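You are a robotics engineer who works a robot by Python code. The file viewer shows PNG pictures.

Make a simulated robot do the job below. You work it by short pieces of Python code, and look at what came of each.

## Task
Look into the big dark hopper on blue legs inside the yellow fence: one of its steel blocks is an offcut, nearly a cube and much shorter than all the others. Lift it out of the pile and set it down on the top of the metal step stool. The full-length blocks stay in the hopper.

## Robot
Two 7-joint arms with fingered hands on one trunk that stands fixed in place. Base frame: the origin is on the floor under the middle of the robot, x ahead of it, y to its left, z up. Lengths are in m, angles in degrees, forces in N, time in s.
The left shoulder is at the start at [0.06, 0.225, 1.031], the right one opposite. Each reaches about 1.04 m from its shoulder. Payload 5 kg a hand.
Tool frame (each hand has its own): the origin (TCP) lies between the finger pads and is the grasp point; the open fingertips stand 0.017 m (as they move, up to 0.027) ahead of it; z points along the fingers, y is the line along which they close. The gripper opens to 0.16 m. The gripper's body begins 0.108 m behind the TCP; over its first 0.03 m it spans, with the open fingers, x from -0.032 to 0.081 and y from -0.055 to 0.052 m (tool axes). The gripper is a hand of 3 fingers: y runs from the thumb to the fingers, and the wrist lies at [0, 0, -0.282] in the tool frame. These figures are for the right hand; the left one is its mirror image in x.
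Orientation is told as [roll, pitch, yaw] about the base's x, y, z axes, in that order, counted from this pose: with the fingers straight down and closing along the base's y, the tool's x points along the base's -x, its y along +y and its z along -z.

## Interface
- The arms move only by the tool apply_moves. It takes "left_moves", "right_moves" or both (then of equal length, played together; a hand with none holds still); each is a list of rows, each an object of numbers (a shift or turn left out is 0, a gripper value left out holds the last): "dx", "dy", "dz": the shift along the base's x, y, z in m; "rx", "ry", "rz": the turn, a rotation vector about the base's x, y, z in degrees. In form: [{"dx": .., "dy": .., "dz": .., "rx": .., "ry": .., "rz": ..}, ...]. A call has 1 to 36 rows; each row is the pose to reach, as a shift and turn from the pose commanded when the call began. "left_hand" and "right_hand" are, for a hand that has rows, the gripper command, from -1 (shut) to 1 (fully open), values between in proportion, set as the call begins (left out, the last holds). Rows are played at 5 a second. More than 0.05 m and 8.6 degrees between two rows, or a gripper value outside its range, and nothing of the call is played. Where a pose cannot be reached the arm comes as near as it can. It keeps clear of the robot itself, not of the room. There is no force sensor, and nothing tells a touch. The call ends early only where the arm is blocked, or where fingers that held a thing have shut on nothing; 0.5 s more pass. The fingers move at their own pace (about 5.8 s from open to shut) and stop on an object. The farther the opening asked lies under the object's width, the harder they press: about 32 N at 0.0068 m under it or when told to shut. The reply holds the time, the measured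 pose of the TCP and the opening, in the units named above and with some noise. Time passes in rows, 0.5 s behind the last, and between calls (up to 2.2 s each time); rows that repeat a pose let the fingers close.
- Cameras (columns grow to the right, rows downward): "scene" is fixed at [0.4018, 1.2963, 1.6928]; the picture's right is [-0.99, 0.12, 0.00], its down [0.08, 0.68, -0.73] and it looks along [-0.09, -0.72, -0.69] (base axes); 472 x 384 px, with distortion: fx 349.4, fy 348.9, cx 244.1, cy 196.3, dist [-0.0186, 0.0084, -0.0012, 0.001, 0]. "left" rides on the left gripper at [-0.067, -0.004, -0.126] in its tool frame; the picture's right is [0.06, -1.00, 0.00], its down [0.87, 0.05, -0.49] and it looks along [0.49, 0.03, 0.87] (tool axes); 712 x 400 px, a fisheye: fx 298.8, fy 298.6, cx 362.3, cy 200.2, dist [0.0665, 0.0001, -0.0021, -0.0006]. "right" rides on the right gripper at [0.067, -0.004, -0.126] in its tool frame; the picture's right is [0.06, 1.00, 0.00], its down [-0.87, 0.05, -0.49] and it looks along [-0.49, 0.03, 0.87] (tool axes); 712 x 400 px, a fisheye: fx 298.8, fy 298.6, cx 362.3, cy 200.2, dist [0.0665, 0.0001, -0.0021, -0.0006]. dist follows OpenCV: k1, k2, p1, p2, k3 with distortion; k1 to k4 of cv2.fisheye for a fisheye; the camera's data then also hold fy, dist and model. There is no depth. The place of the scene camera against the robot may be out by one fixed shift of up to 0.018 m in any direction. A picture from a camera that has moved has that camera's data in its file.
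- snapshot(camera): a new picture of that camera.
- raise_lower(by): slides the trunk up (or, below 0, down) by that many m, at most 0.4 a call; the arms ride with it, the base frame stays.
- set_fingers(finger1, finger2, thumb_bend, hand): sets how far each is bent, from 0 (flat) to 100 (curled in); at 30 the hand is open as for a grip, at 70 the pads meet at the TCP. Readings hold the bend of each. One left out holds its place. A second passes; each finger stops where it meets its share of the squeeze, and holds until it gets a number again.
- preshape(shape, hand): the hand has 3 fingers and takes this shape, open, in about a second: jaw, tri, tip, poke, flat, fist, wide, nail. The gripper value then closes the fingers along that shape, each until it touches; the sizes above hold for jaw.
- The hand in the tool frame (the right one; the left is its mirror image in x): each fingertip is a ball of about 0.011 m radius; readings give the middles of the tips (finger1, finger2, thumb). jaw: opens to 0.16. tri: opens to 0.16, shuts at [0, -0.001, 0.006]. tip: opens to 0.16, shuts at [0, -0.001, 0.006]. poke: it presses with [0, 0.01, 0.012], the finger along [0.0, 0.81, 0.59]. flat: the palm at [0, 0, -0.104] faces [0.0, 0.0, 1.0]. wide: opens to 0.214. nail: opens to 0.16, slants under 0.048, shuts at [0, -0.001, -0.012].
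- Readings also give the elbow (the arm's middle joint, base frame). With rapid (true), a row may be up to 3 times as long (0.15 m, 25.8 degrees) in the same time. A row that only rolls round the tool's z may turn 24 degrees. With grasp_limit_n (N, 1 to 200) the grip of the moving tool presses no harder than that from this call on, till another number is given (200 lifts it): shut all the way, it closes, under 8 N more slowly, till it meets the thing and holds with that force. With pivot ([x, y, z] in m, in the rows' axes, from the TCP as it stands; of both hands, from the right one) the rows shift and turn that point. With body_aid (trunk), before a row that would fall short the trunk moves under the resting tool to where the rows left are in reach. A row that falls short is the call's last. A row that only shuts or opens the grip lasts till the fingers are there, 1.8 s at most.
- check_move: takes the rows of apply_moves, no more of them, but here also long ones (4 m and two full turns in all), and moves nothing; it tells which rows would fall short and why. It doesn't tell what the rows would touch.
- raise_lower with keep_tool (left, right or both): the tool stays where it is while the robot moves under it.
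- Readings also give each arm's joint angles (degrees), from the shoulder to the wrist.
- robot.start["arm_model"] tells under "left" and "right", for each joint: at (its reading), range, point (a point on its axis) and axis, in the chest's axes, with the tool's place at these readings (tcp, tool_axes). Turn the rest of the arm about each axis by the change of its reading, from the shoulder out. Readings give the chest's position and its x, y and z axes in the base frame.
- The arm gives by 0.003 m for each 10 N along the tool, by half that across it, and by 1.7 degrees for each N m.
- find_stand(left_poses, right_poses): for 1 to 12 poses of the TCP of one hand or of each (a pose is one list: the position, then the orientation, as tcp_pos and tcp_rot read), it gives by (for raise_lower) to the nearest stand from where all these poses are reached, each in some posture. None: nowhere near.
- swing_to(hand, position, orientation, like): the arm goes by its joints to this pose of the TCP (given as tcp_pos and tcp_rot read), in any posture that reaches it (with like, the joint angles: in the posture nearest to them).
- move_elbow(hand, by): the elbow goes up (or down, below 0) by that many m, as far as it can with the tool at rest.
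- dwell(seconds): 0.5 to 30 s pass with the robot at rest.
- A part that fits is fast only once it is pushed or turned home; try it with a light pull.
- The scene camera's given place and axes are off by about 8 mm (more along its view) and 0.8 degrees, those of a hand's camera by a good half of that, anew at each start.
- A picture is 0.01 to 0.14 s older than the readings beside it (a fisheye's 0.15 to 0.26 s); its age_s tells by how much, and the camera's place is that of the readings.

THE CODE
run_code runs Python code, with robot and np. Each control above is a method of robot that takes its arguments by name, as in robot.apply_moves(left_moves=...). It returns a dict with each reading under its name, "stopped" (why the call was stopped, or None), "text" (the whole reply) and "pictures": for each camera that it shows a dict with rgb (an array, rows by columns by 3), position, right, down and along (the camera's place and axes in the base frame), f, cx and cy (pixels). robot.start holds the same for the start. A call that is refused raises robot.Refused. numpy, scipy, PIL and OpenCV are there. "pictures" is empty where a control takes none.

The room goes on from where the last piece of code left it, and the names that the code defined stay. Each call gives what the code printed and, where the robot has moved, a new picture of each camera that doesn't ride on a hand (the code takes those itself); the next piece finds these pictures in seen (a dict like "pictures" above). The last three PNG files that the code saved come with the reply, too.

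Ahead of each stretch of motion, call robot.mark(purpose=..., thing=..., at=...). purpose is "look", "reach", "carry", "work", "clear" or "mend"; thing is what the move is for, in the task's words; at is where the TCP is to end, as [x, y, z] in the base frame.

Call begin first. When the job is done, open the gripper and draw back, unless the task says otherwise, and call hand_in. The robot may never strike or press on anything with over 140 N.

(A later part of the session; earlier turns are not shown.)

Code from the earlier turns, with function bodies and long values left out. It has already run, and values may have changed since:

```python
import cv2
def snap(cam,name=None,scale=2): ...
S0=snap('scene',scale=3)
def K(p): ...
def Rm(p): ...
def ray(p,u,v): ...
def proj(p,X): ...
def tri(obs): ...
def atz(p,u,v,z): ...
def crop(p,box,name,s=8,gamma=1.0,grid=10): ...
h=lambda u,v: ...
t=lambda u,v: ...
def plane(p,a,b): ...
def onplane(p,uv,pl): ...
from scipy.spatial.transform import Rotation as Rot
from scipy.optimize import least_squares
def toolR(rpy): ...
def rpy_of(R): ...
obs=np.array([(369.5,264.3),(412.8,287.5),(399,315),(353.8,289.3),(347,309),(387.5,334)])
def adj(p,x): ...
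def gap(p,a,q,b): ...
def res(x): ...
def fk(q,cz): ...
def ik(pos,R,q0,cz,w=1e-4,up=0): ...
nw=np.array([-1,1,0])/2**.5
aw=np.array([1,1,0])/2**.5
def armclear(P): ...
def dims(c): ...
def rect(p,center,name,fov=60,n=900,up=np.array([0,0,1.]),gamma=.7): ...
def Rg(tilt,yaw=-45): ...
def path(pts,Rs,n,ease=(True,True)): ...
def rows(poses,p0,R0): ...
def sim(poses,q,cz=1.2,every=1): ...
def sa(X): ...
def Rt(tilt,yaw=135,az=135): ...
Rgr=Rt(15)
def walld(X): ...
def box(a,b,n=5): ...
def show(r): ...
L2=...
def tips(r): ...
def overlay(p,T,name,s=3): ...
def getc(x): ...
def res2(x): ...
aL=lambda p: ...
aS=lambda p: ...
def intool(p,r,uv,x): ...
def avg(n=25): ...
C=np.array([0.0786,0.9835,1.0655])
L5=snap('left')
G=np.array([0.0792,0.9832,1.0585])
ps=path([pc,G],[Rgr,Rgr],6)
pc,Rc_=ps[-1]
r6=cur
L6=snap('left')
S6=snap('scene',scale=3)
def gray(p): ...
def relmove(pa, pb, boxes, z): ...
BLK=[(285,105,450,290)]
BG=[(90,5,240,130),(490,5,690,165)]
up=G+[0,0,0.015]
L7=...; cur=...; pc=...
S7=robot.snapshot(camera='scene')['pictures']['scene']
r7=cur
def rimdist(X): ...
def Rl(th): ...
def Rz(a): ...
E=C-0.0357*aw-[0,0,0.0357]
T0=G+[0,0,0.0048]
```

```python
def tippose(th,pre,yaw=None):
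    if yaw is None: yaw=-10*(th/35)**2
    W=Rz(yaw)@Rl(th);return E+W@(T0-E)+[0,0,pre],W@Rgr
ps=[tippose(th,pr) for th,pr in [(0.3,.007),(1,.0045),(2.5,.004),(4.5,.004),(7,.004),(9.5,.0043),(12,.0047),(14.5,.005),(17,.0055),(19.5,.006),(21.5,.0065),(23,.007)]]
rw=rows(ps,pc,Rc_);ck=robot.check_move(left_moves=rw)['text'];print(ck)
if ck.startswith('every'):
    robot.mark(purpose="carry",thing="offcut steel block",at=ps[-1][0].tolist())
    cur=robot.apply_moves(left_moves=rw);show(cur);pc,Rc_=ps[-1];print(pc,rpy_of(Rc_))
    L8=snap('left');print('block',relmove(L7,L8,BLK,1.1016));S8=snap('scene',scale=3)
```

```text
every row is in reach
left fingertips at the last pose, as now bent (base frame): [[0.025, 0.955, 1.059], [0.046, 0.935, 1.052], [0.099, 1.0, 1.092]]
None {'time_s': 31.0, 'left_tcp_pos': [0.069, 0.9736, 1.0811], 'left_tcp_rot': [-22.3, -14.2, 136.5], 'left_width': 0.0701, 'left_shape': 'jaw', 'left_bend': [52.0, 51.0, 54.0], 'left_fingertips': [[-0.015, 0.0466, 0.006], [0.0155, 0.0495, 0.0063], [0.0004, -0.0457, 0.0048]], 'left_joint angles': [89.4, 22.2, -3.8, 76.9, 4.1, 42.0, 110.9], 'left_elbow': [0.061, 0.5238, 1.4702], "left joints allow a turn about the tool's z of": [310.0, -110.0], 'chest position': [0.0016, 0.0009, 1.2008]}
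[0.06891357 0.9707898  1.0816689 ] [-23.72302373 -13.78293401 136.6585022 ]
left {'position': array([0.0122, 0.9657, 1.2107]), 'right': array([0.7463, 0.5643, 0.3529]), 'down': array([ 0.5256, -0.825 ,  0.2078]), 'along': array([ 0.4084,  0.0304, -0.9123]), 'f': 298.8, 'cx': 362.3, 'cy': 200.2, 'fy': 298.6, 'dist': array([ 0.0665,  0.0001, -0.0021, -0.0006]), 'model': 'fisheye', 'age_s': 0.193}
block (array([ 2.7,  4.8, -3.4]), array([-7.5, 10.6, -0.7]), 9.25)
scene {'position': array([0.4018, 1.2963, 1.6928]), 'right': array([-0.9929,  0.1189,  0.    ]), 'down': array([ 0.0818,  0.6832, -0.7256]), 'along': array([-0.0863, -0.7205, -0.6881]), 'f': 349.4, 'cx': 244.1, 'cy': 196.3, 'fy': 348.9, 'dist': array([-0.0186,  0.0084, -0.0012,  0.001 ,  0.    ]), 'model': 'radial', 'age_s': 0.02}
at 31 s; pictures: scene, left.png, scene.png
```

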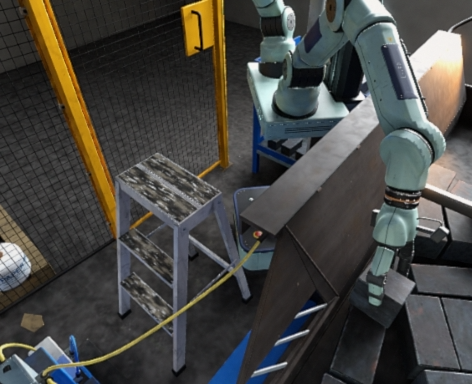

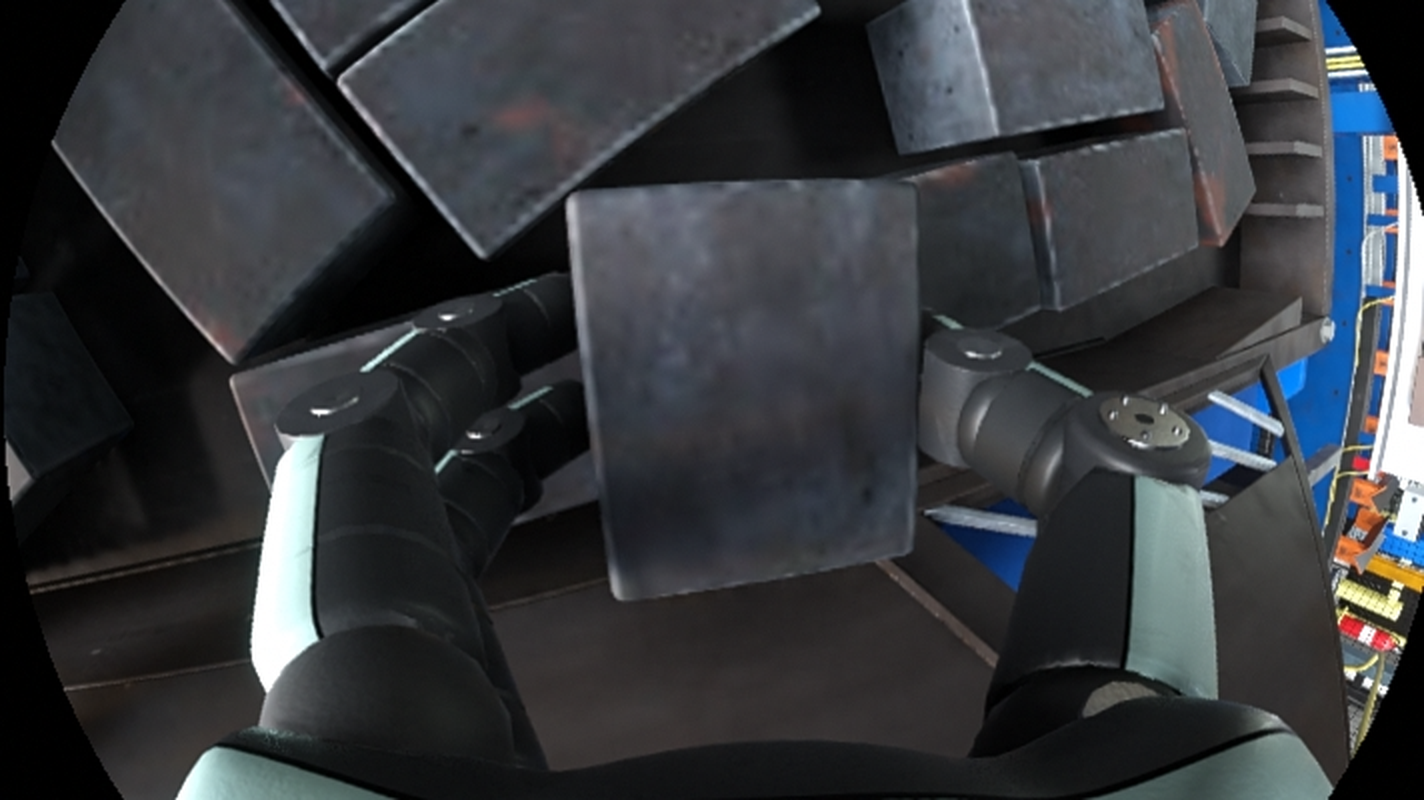

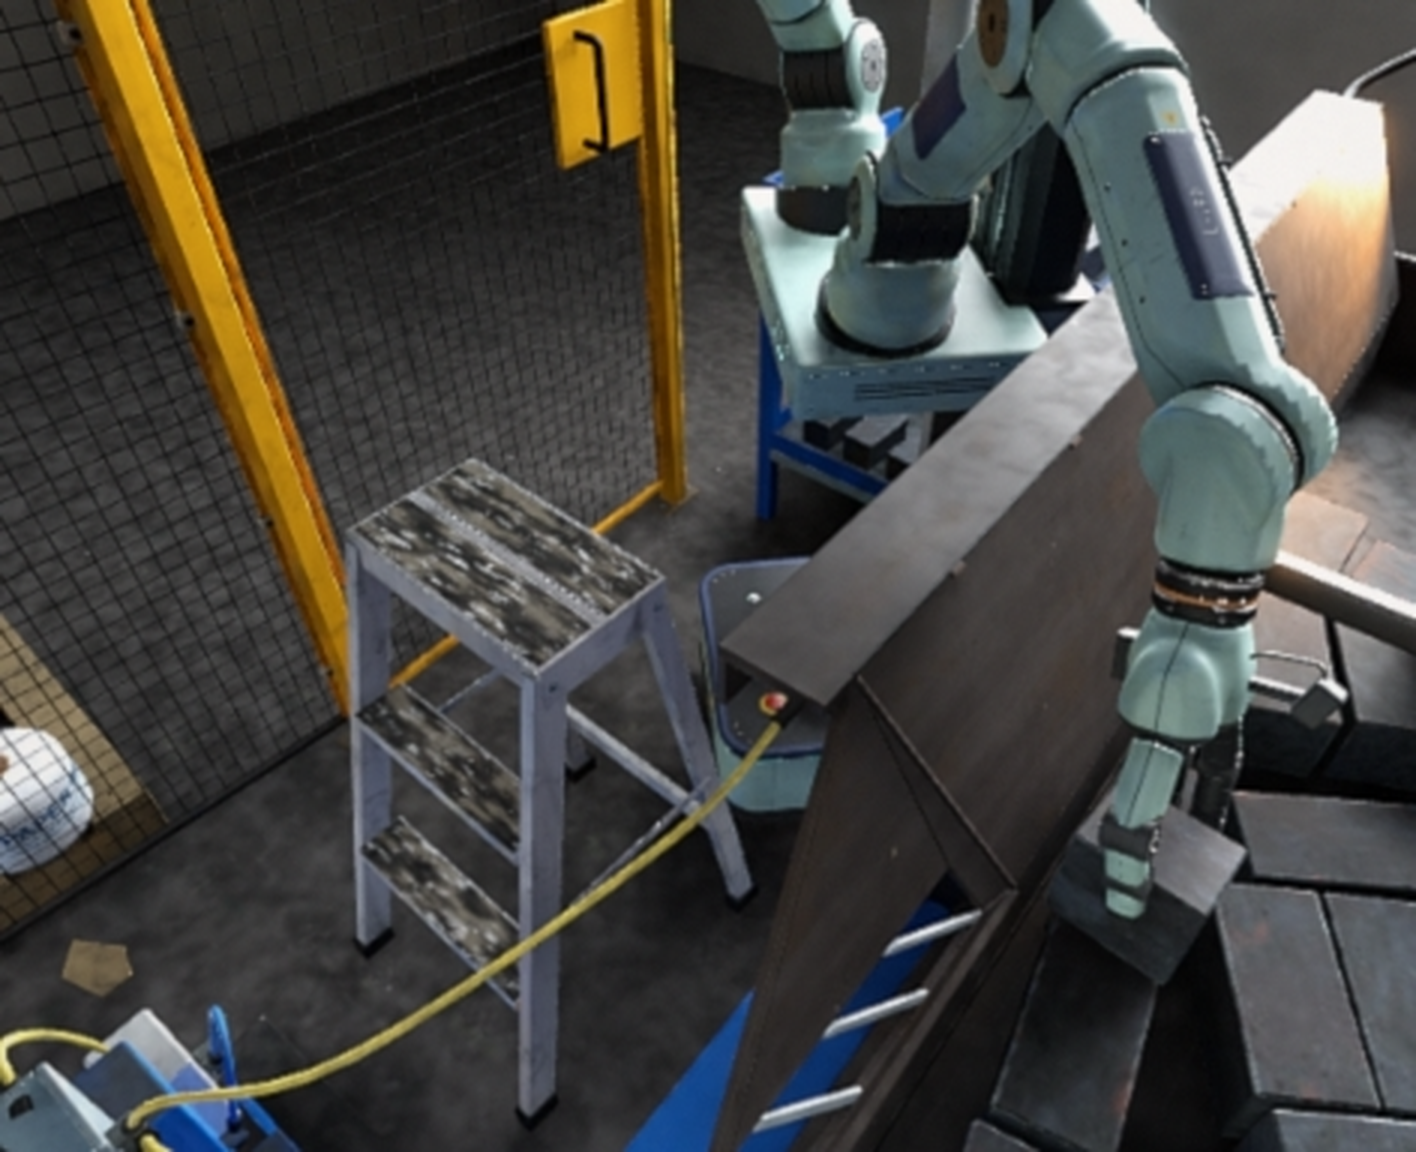

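```python
r8=cur
DIM=np.array([0.0865,0.0718,0.0718])
SG=np.array([(1,-1,1),(-1,-1,1),(-1,1,1),(1,1,1),(1,1,-1),(-1,1,-1),(1,-1,-1),(-1,-1,-1)])*.5
def fitblock(L,oL,S=None,oS={},x0=None,r=None):
    A=aL(L)
    def f(x):
        X=x[:3]+Rot.from_euler('xyz',x[3:],degrees=True).apply(SG*DIM)
        e=[proj(A,X[i])[0]-h(*uv) for i,uv in oL.items()]+[(proj(aS(S),X[i])[0]-uv) for i,uv in oS.items()]
        return np.ravel(e)
    s=least_squares(f,x0 if x0 is not None else np.r_[C,0,0,-45],x_scale=[.001]*3+[1]*3);x=s.x
    X=x[:3]+Rot.from_euler('xyz',x[3:],degrees=True).apply(SG*DIM)
    print('pose',x.round(4).tolist(),'res',np.abs(s.fun).max().round(1),'low z',X[4:,2].round(4))
    if r is not None:
        print(' tips in block',(Rot.from_euler('xyz',x[3:],degrees=True).inv().apply(tips(r)-x[:3])*1000).round(1).tolist(),'com in tool',((x[:3]-r['left_tcp_pos'])@toolR(r['left_tcp_rot'])*1000).round(1))
    return x
b7=fitblock(L7,dict(enumerate([(571,613),(516,189),(922,161),(915,601)])),S7,{1:obs[1],2:obs[2],5:obs[5]},r=r7)
b8=fitblock(L8,dict(enumerate([(613,603),(565,191),(918,181),(913,553)])),S8,{1:t(1245,849),5:t(1160,984)},r=r8)
crop(S8,(330,230,440,350),'a.png',8,0.6)
```

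```text
pose [0.0783, 0.9848, 1.0655, 0.8528, -0.4153, -44.6769] res 1.7 low z [1.0305 1.0299 1.0294 1.0288]
 tips in block [[-14.6, -45.6, -4.1], [13.3, -46.2, -13.4], [0.1, 44.4, -9.0]] com in tool [-2.2  1.9 -3.7]
pose [0.0697, 0.9726, 1.0703, 9.435, -0.4182, -49.0924] res 1.3 low z [1.041  1.0404 1.0293 1.0286]
 tips in block [[-17.5, -43.2, -0.8], [11.8, -44.4, -9.8], [-1.8, 47.6, 15.7]] com in tool [3.8 4.1 9.4]
at 31 s; pictures: a.png
```

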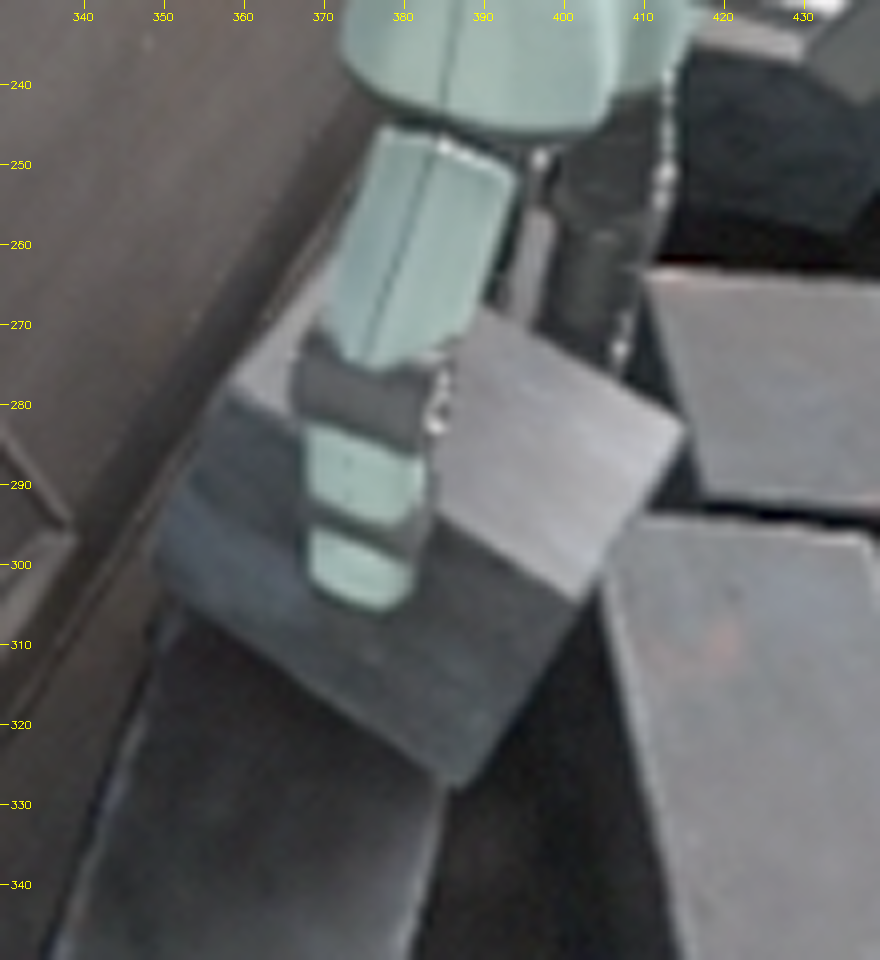

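```python
def bR(b): return Rot.from_euler('xyz',b[3:],degrees=True).as_matrix()
def edge(b): return b[:3]+bR(b)@[0,-.0359,-.0359]
def tipmore(b,p,R,lst):
    E2=edge(b);ax=bR(b)[:,0].copy();ax[2]=0;ax/=np.linalg.norm(ax);out=[]
    for dth,dy,dz in lst:
        W=Rz(dy)@Rot.from_rotvec(ax*np.radians(dth)).as_matrix();out.append((E2+W@(p-E2)+[0,0,dz],W@R))
    return out
ps=tipmore(b8,pc,Rc_,[(d,-9*(d/24)**1.5,.005*(d/24)**1.3) for d in [1,2.5,4.5,7,9.5,12,14.5,17,19.5,21.5,23,24]])
sim(ps,np.array(cur['left_joint angles']),every=3)
rw=rows(ps,pc,Rc_);ck=robot.check_move(left_moves=rw)['text'];print(ck)
if ck.startswith('every'):
    robot.mark(purpose="carry",thing="offcut steel block",at=ps[-1][0].tolist())
    cur=robot.apply_moves(left_moves=rw);show(cur);pc,Rc_=ps[-1];print(pc,rpy_of(Rc_))
    r9=cur;L9=snap('left');S9=snap('scene',scale=3)
```

```text
0 [0.068 0.97  1.082] s 0.18 [ 92.  21.  -1.  79.   8.  40. 108.] 0.0 [0.053 0.519 1.476] [0.18, 0.123, 0.125]
3 [0.064 0.966 1.086] s 0.18 [101.  20.   6.  84.  21.  34.  96.] 0.0 [0.032 0.509 1.485] [0.18, 0.121, 0.127]
6 [0.059 0.961 1.09 ] s 0.18 [114.  20.  18.  89.  39.  33.  76.] 0.0 [0.003 0.501 1.489] [0.175, 0.118, 0.134]
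9 [0.053 0.956 1.092] s 0.181 [124.  22.  26.  91.  53.  37.  57.] 0.0 [-0.026  0.498  1.484] [0.165, 0.117, 0.145]
11 [0.051 0.955 1.093] s 0.181 [126.  23.  28.  91.  55.  39.  51.] 0.0 [-0.036  0.498  1.481] [0.161, 0.116, 0.151]
every row is in reach
left fingertips at the last pose, as now bent (base frame): [[0.016, 0.953, 1.056], [0.035, 0.931, 1.049], [0.079, 0.974, 1.121]]
None {'time_s': 34.0, 'left_tcp_pos': [0.0504, 0.9561, 1.089], 'left_tcp_rot': [-47.1, -10.4, 133.2], 'left_width': 0.0703, 'left_shape': 'jaw', 'left_bend': [51.0, 51.0, 54.0], 'left_fingertips': [[-0.0151, 0.0476, 0.0069], [0.015, 0.0496, 0.006], [0.0002, -0.0441, 0.0049]], 'left_joint angles': [119.9, 21.7, 19.6, 91.2, 58.1, 41.3, 49.7], 'left_elbow': [-0.0191, 0.5036, 1.4798], "left joints allow a turn about the tool's z of": [220.0, -130.0], 'chest position': [0.0001, 0.0012, 1.2006]}
[0.05119252 0.95463922 1.09338841] [-48.00715819 -10.257025   132.79182677]
left {'position': array([-0.0489,  0.9309,  1.1879]), 'right': array([0.6266, 0.3244, 0.7086]), 'down': array([ 0.3318, -0.9338,  0.1341]), 'along': array([ 0.7052,  0.1512, -0.6928]), 'f': 298.8, 'cx': 362.3, 'cy': 200.2, 'fy': 298.6, 'dist': array([ 0.0665,  0.0001, -0.0021, -0.0006]), 'model': 'fisheye', 'age_s': 0.181}
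scene {'position': array([0.4018, 1.2963, 1.6928]), 'right': array([-0.9929,  0.1189,  0.    ]), 'down': array([ 0.0818,  0.6832, -0.7256]), 'along': array([-0.0863, -0.7205, -0.6881]), 'f': 349.4, 'cx': 244.1, 'cy': 196.3, 'fy': 348.9, 'dist': array([-0.0186,  0.0084, -0.0012,  0.001 ,  0.    ]), 'model': 'radial', 'age_s': 0.042}
at 34 s; pictures: scene, left.png, scene.png
```

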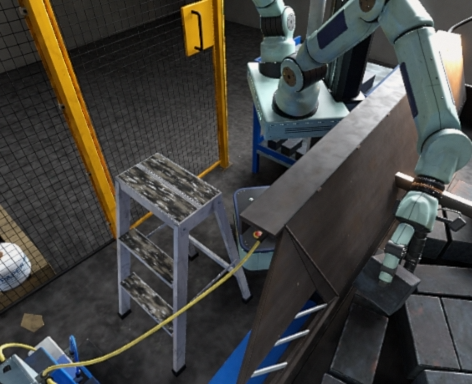

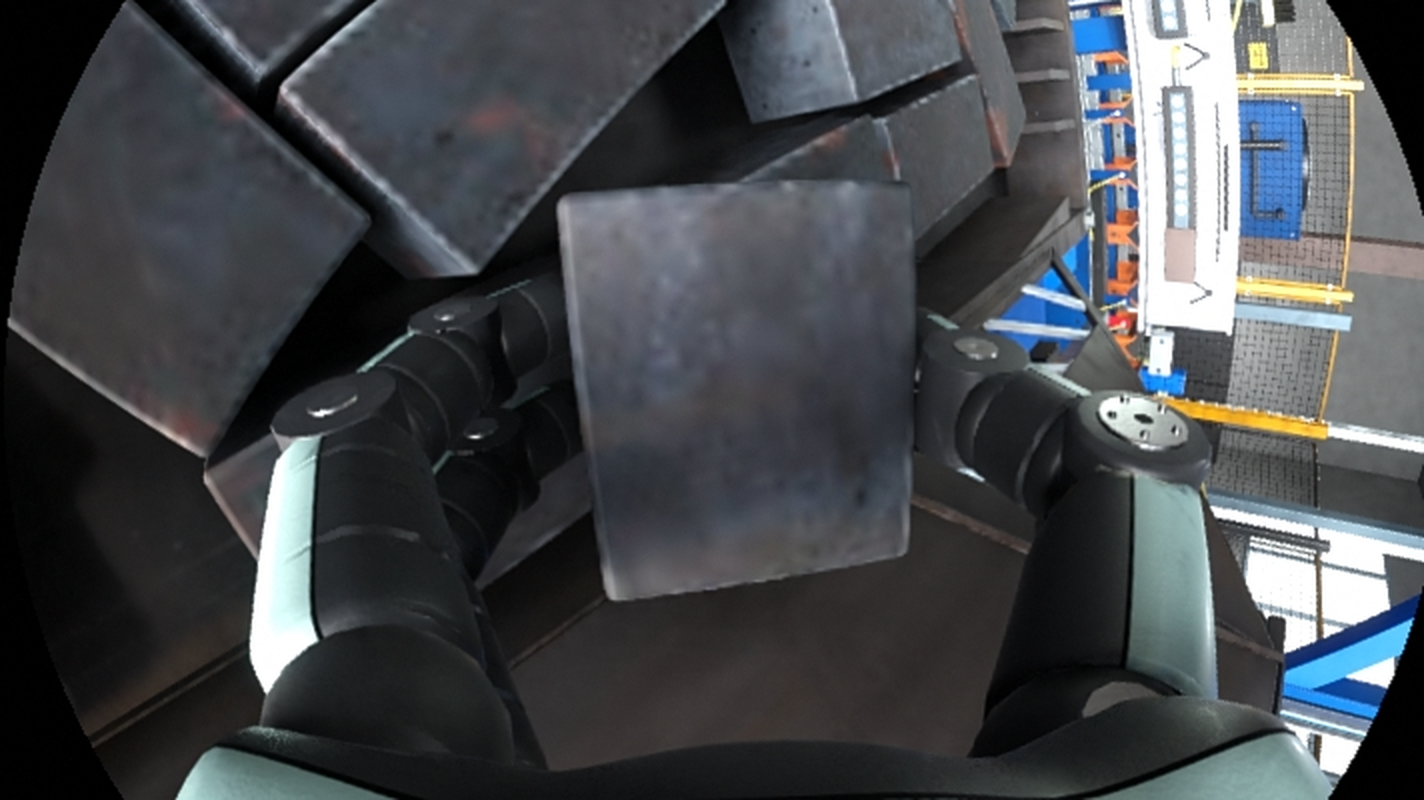

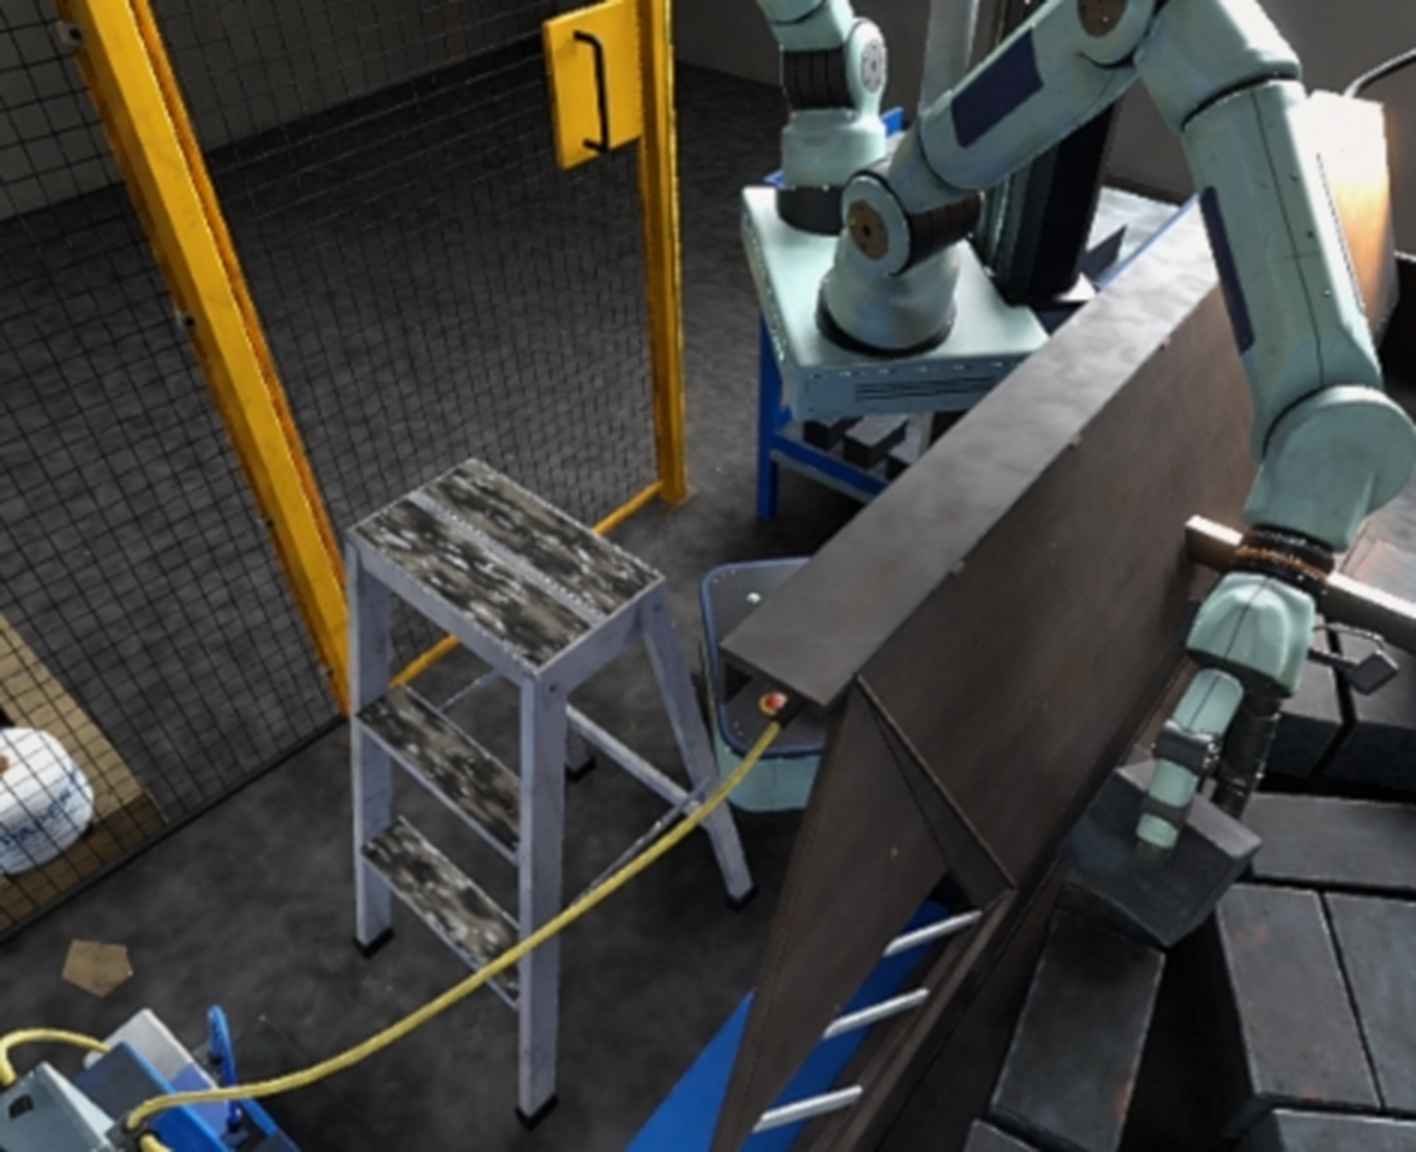

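```python
b9=fitblock(L9,dict(enumerate([(606,602),(557,195),(912,181),(908,553)])),S9,{1:t(1263,840),5:t(1167,948)},x0=b8,r=r9)
ps=tipmore(b9,pc,Rc_,[(d,-.2*d,z) for d,z in [(.7,.0003),(2,.001),(3.5,.002),(5,.0033),(6.5,.005),(8,.007),(9,.009),(10,.011),(10.6,.013),(11,.0145)]])
sim(ps,np.array(cur['left_joint angles']),every=3)
rw=rows(ps,pc,Rc_);ck=robot.check_move(left_moves=rw)['text'];print(ck)
if ck.startswith('every'):
    robot.mark(purpose="carry",thing="offcut steel block",at=ps[-1][0].tolist())
    cur=robot.apply_moves(left_moves=rw);show(cur);pc,Rc_=ps[-1];print(pc,rpy_of(Rc_))
    r10=cur;L10=snap('left');S10=snap('scene',scale=3)
```

```text
pose [0.0542, 0.9571, 1.0791, 34.5007, -0.1375, -57.3619] res 1.1 low z [1.07   1.0698 1.0293 1.0291]
 tips in block [[-17.9, -43.5, -2.0], [11.4, -44.3, -9.2], [-1.9, 46.6, 14.4]] com in tool [3.6 4.5 8.9]
0 [0.051 0.954 1.094] s 0.181 [121.  22.  20.  91.  59.  43.  47.] 0.0 [-0.023  0.502  1.481] [0.164, 0.115, 0.152]
3 [0.046 0.952 1.097] s 0.183 [125.  23.  23.  92.  64.  47.  40.] 0.0 [-0.036  0.502  1.477] [0.158, 0.112, 0.158]
6 [0.043 0.949 1.102] s 0.184 [127.  24.  24.  93.  66.  51.  34.] 0.0 [-0.047  0.502  1.473] [0.153, 0.112, 0.164]
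9 [0.041 0.948 1.108] s 0.184 [128.  25.  24.  93.  67.  54.  32.] 0.0 [-0.05   0.502  1.472] [0.152, 0.112, 0.168]
every row is in reach
left fingertips at the last pose, as now bent (base frame): [[0.012, 0.951, 1.064], [0.031, 0.929, 1.058], [0.064, 0.964, 1.141]]
None {'time_s': 36.3, 'left_tcp_pos': [0.0422, 0.9514, 1.096], 'left_tcp_rot': [-58.3, -7.9, 132.5], 'left_width': 0.0732, 'left_shape': 'jaw', 'left_bend': [47.0, 46.0, 57.0], 'left_fingertips': [[-0.0153, 0.0572, 0.0071], [0.0153, 0.0585, 0.0071], [-0.0001, -0.0352, 0.0038]], 'left_joint angles': [111.6, 23.8, 2.1, 92.9, 72.1, 62.3, 28.1], 'left_elbow': [-0.0099, 0.516, 1.4673], "left joints allow a turn about the tool's z of": [200.0, -140.0], 'chest position': [-0.0001, 0.0042, 1.2002]}
[0.04064827 0.94820491 1.10773082] [-58.94447157  -8.14579877 132.34625449]
left {'position': array([-0.0738,  0.922 ,  1.1738]), 'right': array([0.5048, 0.2197, 0.8349]), 'down': array([ 0.2712, -0.9585,  0.0882]), 'along': array([ 0.8196,  0.1819, -0.5434]), 'f': 298.8, 'cx': 362.3, 'cy': 200.2, 'fy': 298.6, 'dist': array([ 0.0665,  0.0001, -0.0021, -0.0006]), 'model': 'fisheye', 'age_s': 0.189}
scene {'position': array([0.4018, 1.2963, 1.6928]), 'right': array([-0.9929,  0.1189,  0.    ]), 'down': array([ 0.0818,  0.6832, -0.7256]), 'along': array([-0.0863, -0.7205, -0.6881]), 'f': 349.4, 'cx': 244.1, 'cy': 196.3, 'fy': 348.9, 'dist': array([-0.0186,  0.0084, -0.0012,  0.001 ,  0.    ]), 'model': 'radial', 'age_s': 0.016}
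at 36 s; pictures: scene, left.png, scene.png
```

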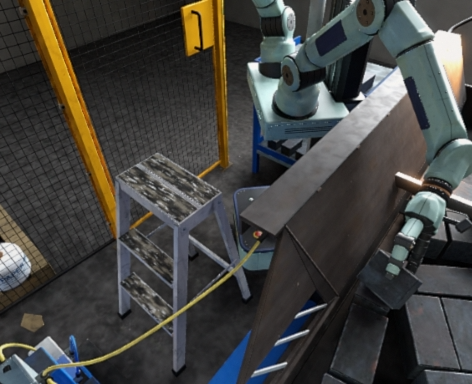

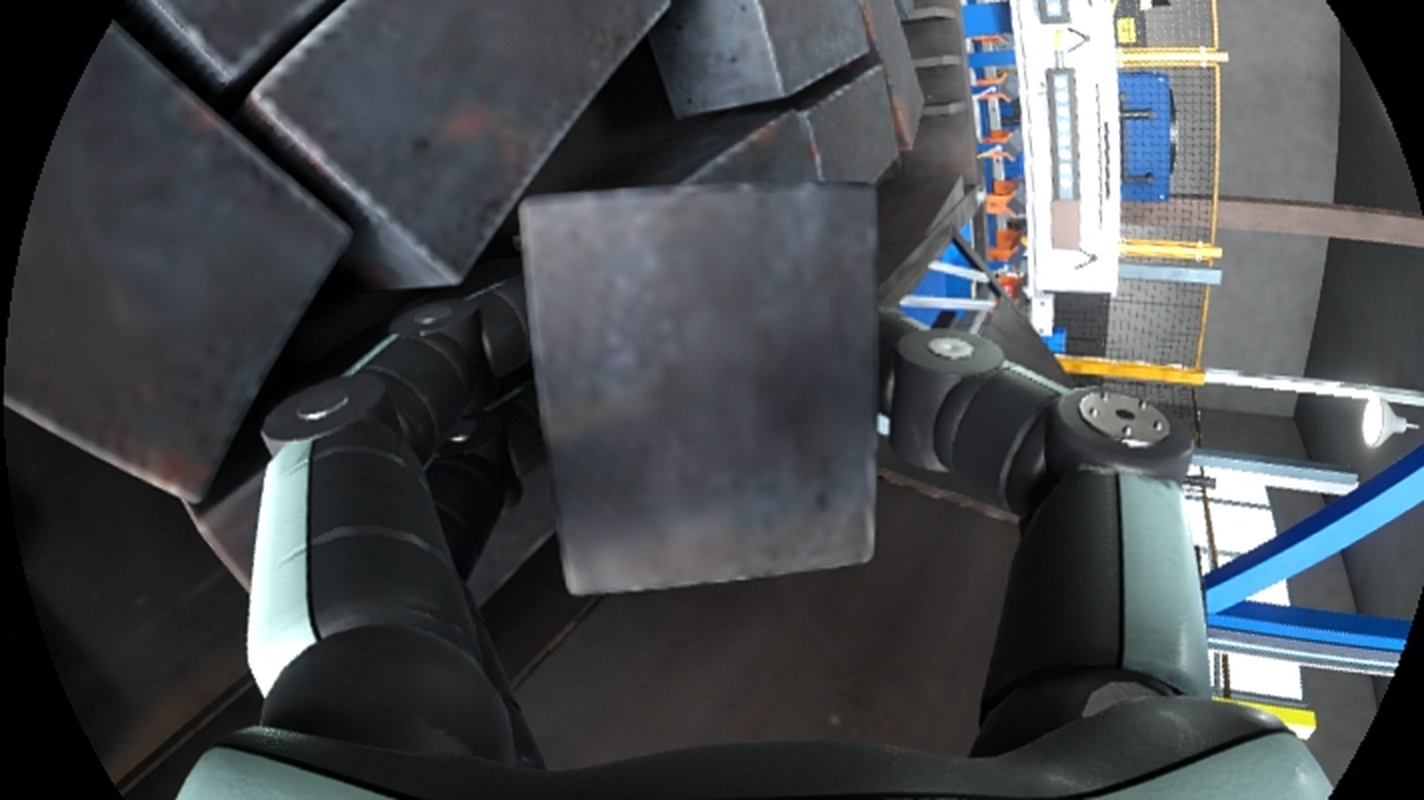

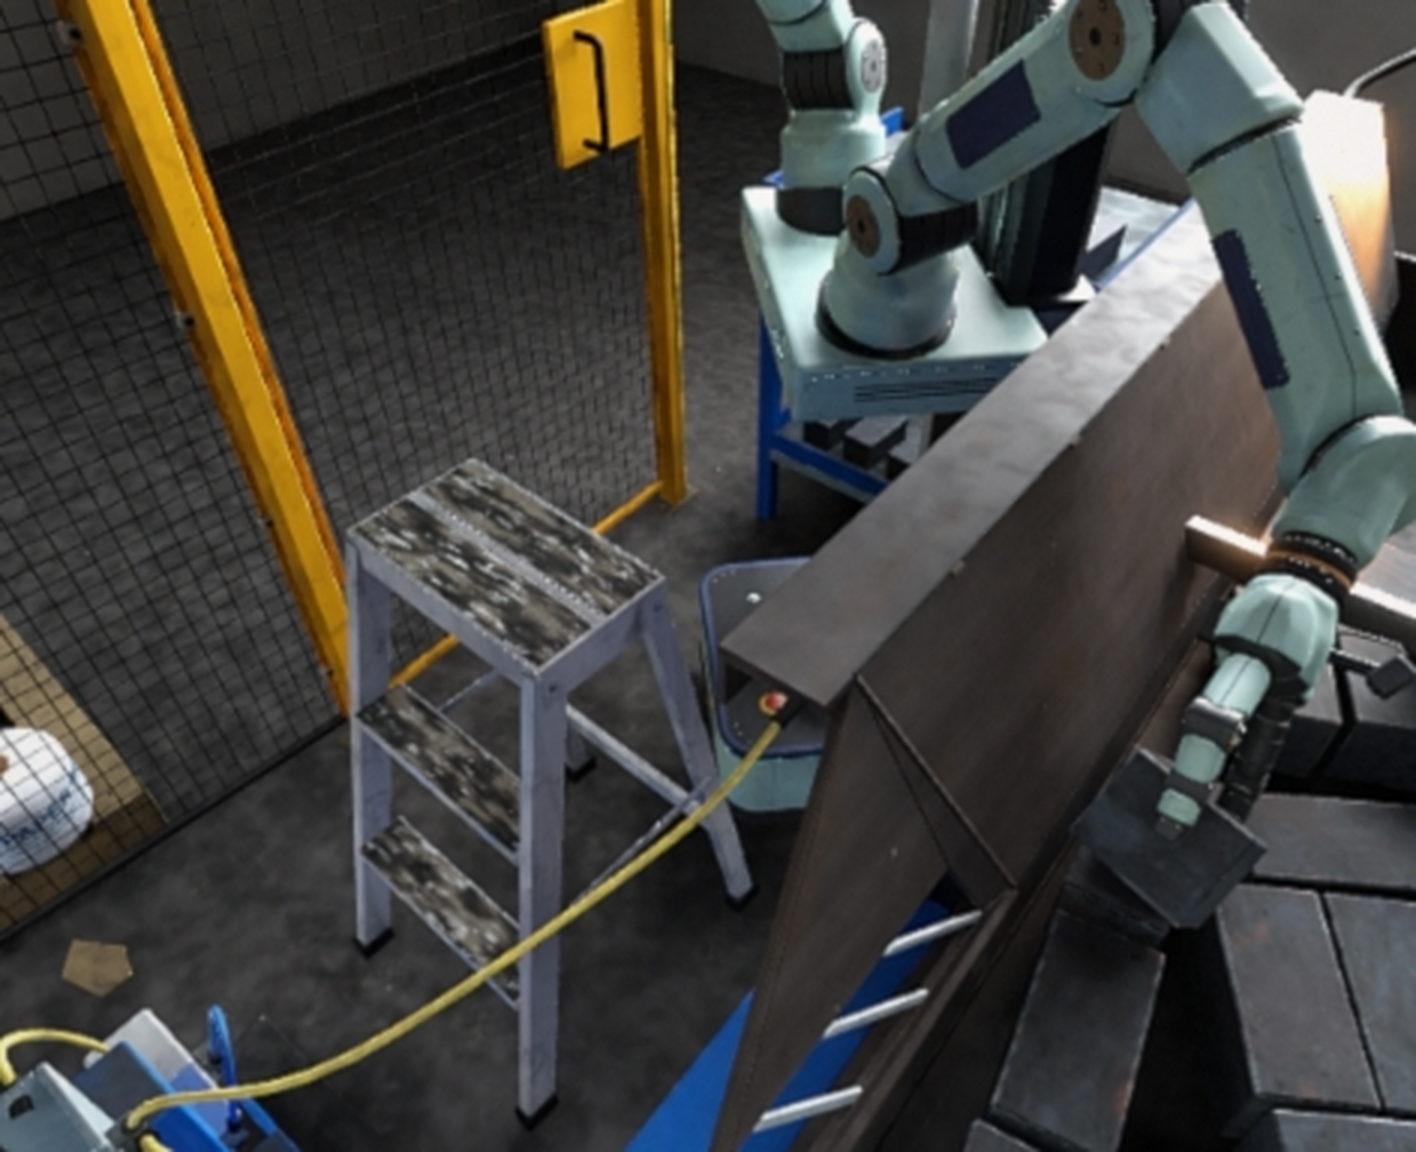

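```python
b10=fitblock(L10,dict(enumerate([(568,597),(517,198),(876,182),(875,561)])),S10,{1:t(1266,846),5:t(1175,932)},x0=b9,r=r10)
for r in [r6,r7,r8,r9,r10]:print(r['chest position'],r['chest axes'][1])
crop(S10,(340,230,440,340),'a.png',9,0.5)
crop(L10,(120,80,500,320),'b.png',4,0.5,20)
P,_=fk(np.array(cur['left_joint angles']),1.2);print(armclear(P),sa(P[5]),P[7])
for r in [r6,r7,r8,r9,r10]:print((np.array(r['left_tcp_pos'])-fk(np.array(r['left_joint angles']),1.2)[0][7]).round(4))
```

```text
pose [0.0449, 0.9514, 1.081, 48.3369, -0.4867, -60.9906] res 2.4 low z [1.0843 1.0836 1.0307 1.0299]
 tips in block [[-17.7, -46.4, 0.1], [11.7, -46.4, -8.4], [-2.3, 45.0, 13.7]] com in tool [ 3.8 11.4  9.4]
[0.001, -0.0001, 1.2014] [0.0, 1.0, -0.0005]
[0.0004, 0.0017, 1.2011] [-0.0001, 1.0, -0.002]
[0.0016, 0.0009, 1.2008] [0.0001, 1.0, -0.0009]
[0.0001, 0.0012, 1.2006] [-0.0001, 1.0, -0.0009]
[-0.0001, 0.0042, 1.2002] [0.0001, 1.0, -0.0029]
[0.157, 0.103, 0.167] [0.174 0.459 1.243] [0.04139546 0.94839011 1.09756716]
[0.001  0.0003 0.0004]
[ 0.0005  0.0023 -0.0007]
[ 0.0003  0.0011 -0.0001]
[0.0004 0.0018 0.0001]
[ 0.0008  0.003  -0.0016]
at 36 s; pictures: a.png, b.png
```

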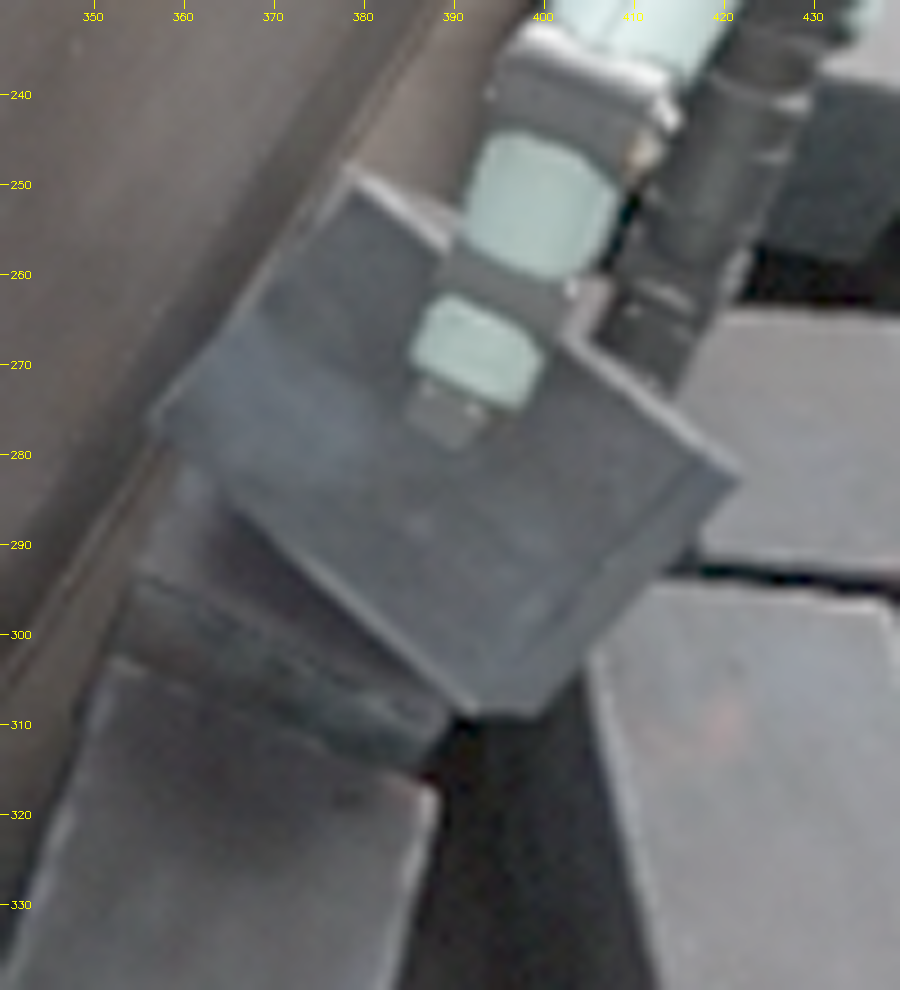

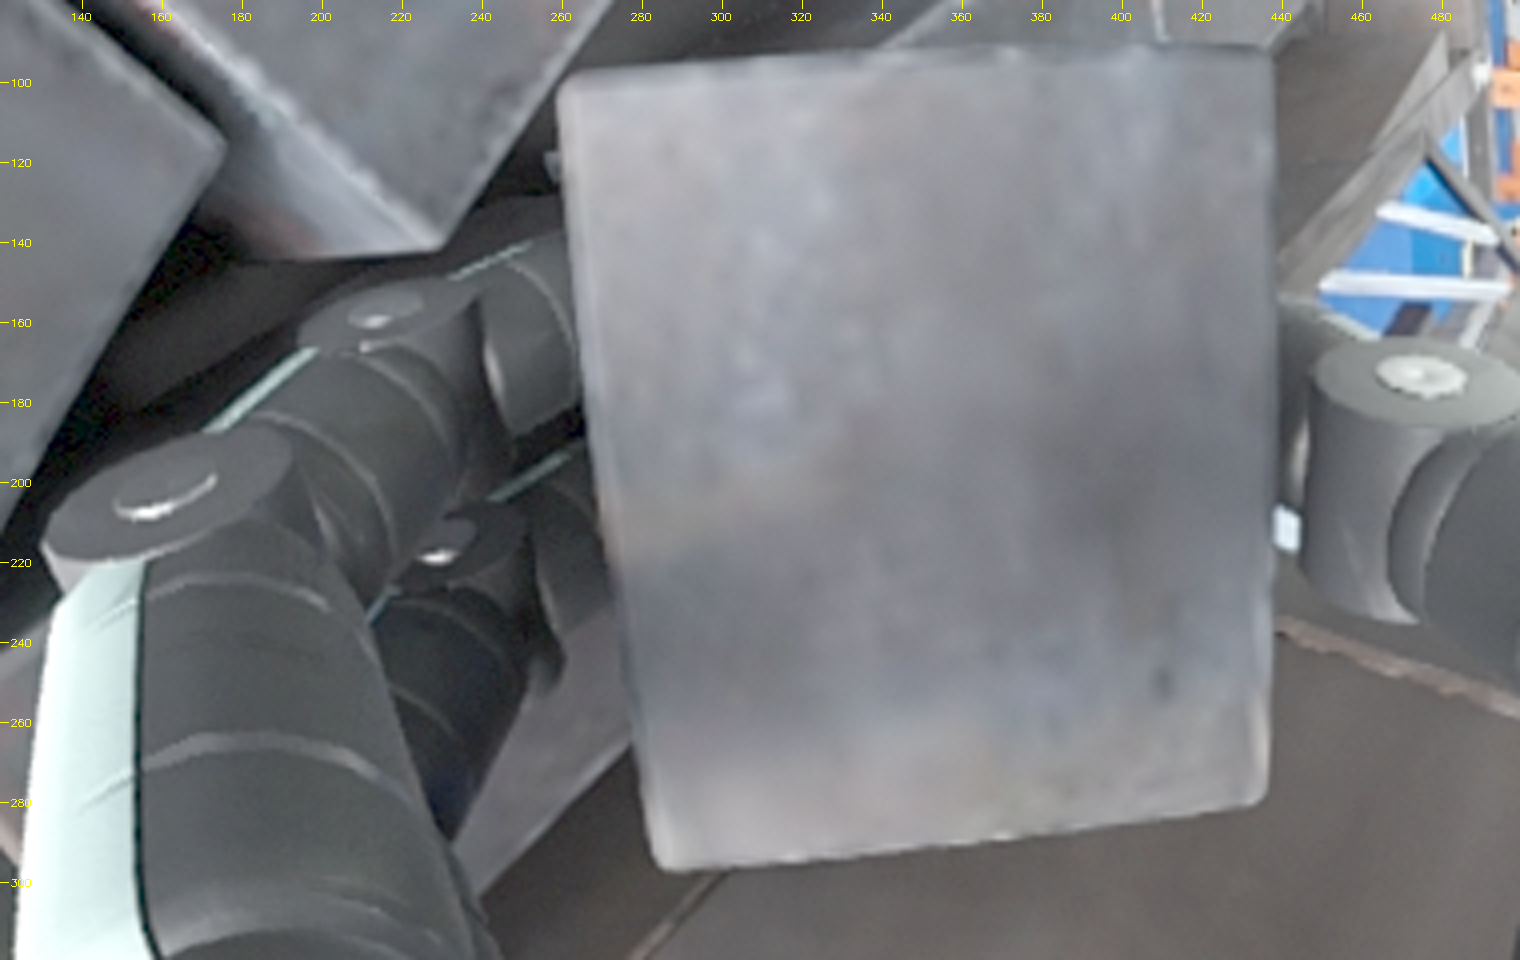

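```python
ps=path([pc,pc+[0,0,0.018]],[Rc_,Rc_],7)
robot.mark(purpose="carry",thing="offcut steel block",at=ps[-1][0].tolist())
cur=robot.apply_moves(left_moves=rows(ps,pc,Rc_));show(cur);pc,Rc_=ps[-1];print(pc,rpy_of(Rc_),cur['chest axes'])
r11=cur;L11=snap('left');S11=snap('scene',scale=3)
```

```text
stopped in row 7 (left hand): the held thing left the tool; the commanded pose is now the measured one {'time_s': 38.1, 'left_tcp_pos': [0.0409, 0.9478, 1.1246], 'left_tcp_rot': [-59.1, -8.5, 132.5], 'left_width': 0.0247, 'left_shape': 'jaw', 'left_bend': [63.0, 63.0, 65.0], 'left_fingertips': [[-0.0152, 0.0246, 0.0061], [0.0146, 0.0252, 0.006], [0.0003, -0.0207, 0.0039]], 'left_joint angles': [111.6, 21.6, 1.4, 92.6, 70.6, 63.6, 30.0], 'left_elbow': [-0.0086, 0.508, 1.4782], "left joints allow a turn about the tool's z of": [200.0, -140.0], 'chest position': [0.0011, -0.001, 1.2005]}
[0.04064827 0.94820491 1.12573082] [-58.94447157  -8.14579877 132.34625449] [[1.0, -0.0003, 0.0], [0.0003, 1.0, 0.001], [0.0, -0.001, 1.0]]
left {'position': array([-0.0754,  0.9177,  1.2028]), 'right': array([0.5037, 0.2093, 0.8381]), 'down': array([ 0.2688, -0.96  ,  0.0782]), 'along': array([ 0.821 ,  0.186 , -0.5397]), 'f': 298.8, 'cx': 362.3, 'cy': 200.2, 'fy': 298.6, 'dist': array([ 0.0665,  0.0001, -0.0021, -0.0006]), 'model': 'fisheye', 'age_s': 0.186}
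scene {'position': array([0.4018, 1.2963, 1.6928]), 'right': array([-0.9929,  0.1189,  0.    ]), 'down': array([ 0.0818,  0.6832, -0.7256]), 'along': array([-0.0863, -0.7205, -0.6881]), 'f': 349.4, 'cx': 244.1, 'cy': 196.3, 'fy': 348.9, 'dist': array([-0.0186,  0.0084, -0.0012,  0.001 ,  0.    ]), 'model': 'radial', 'age_s': 0.034}
at 39 s; pictures: scene, left.png, scene.png
```

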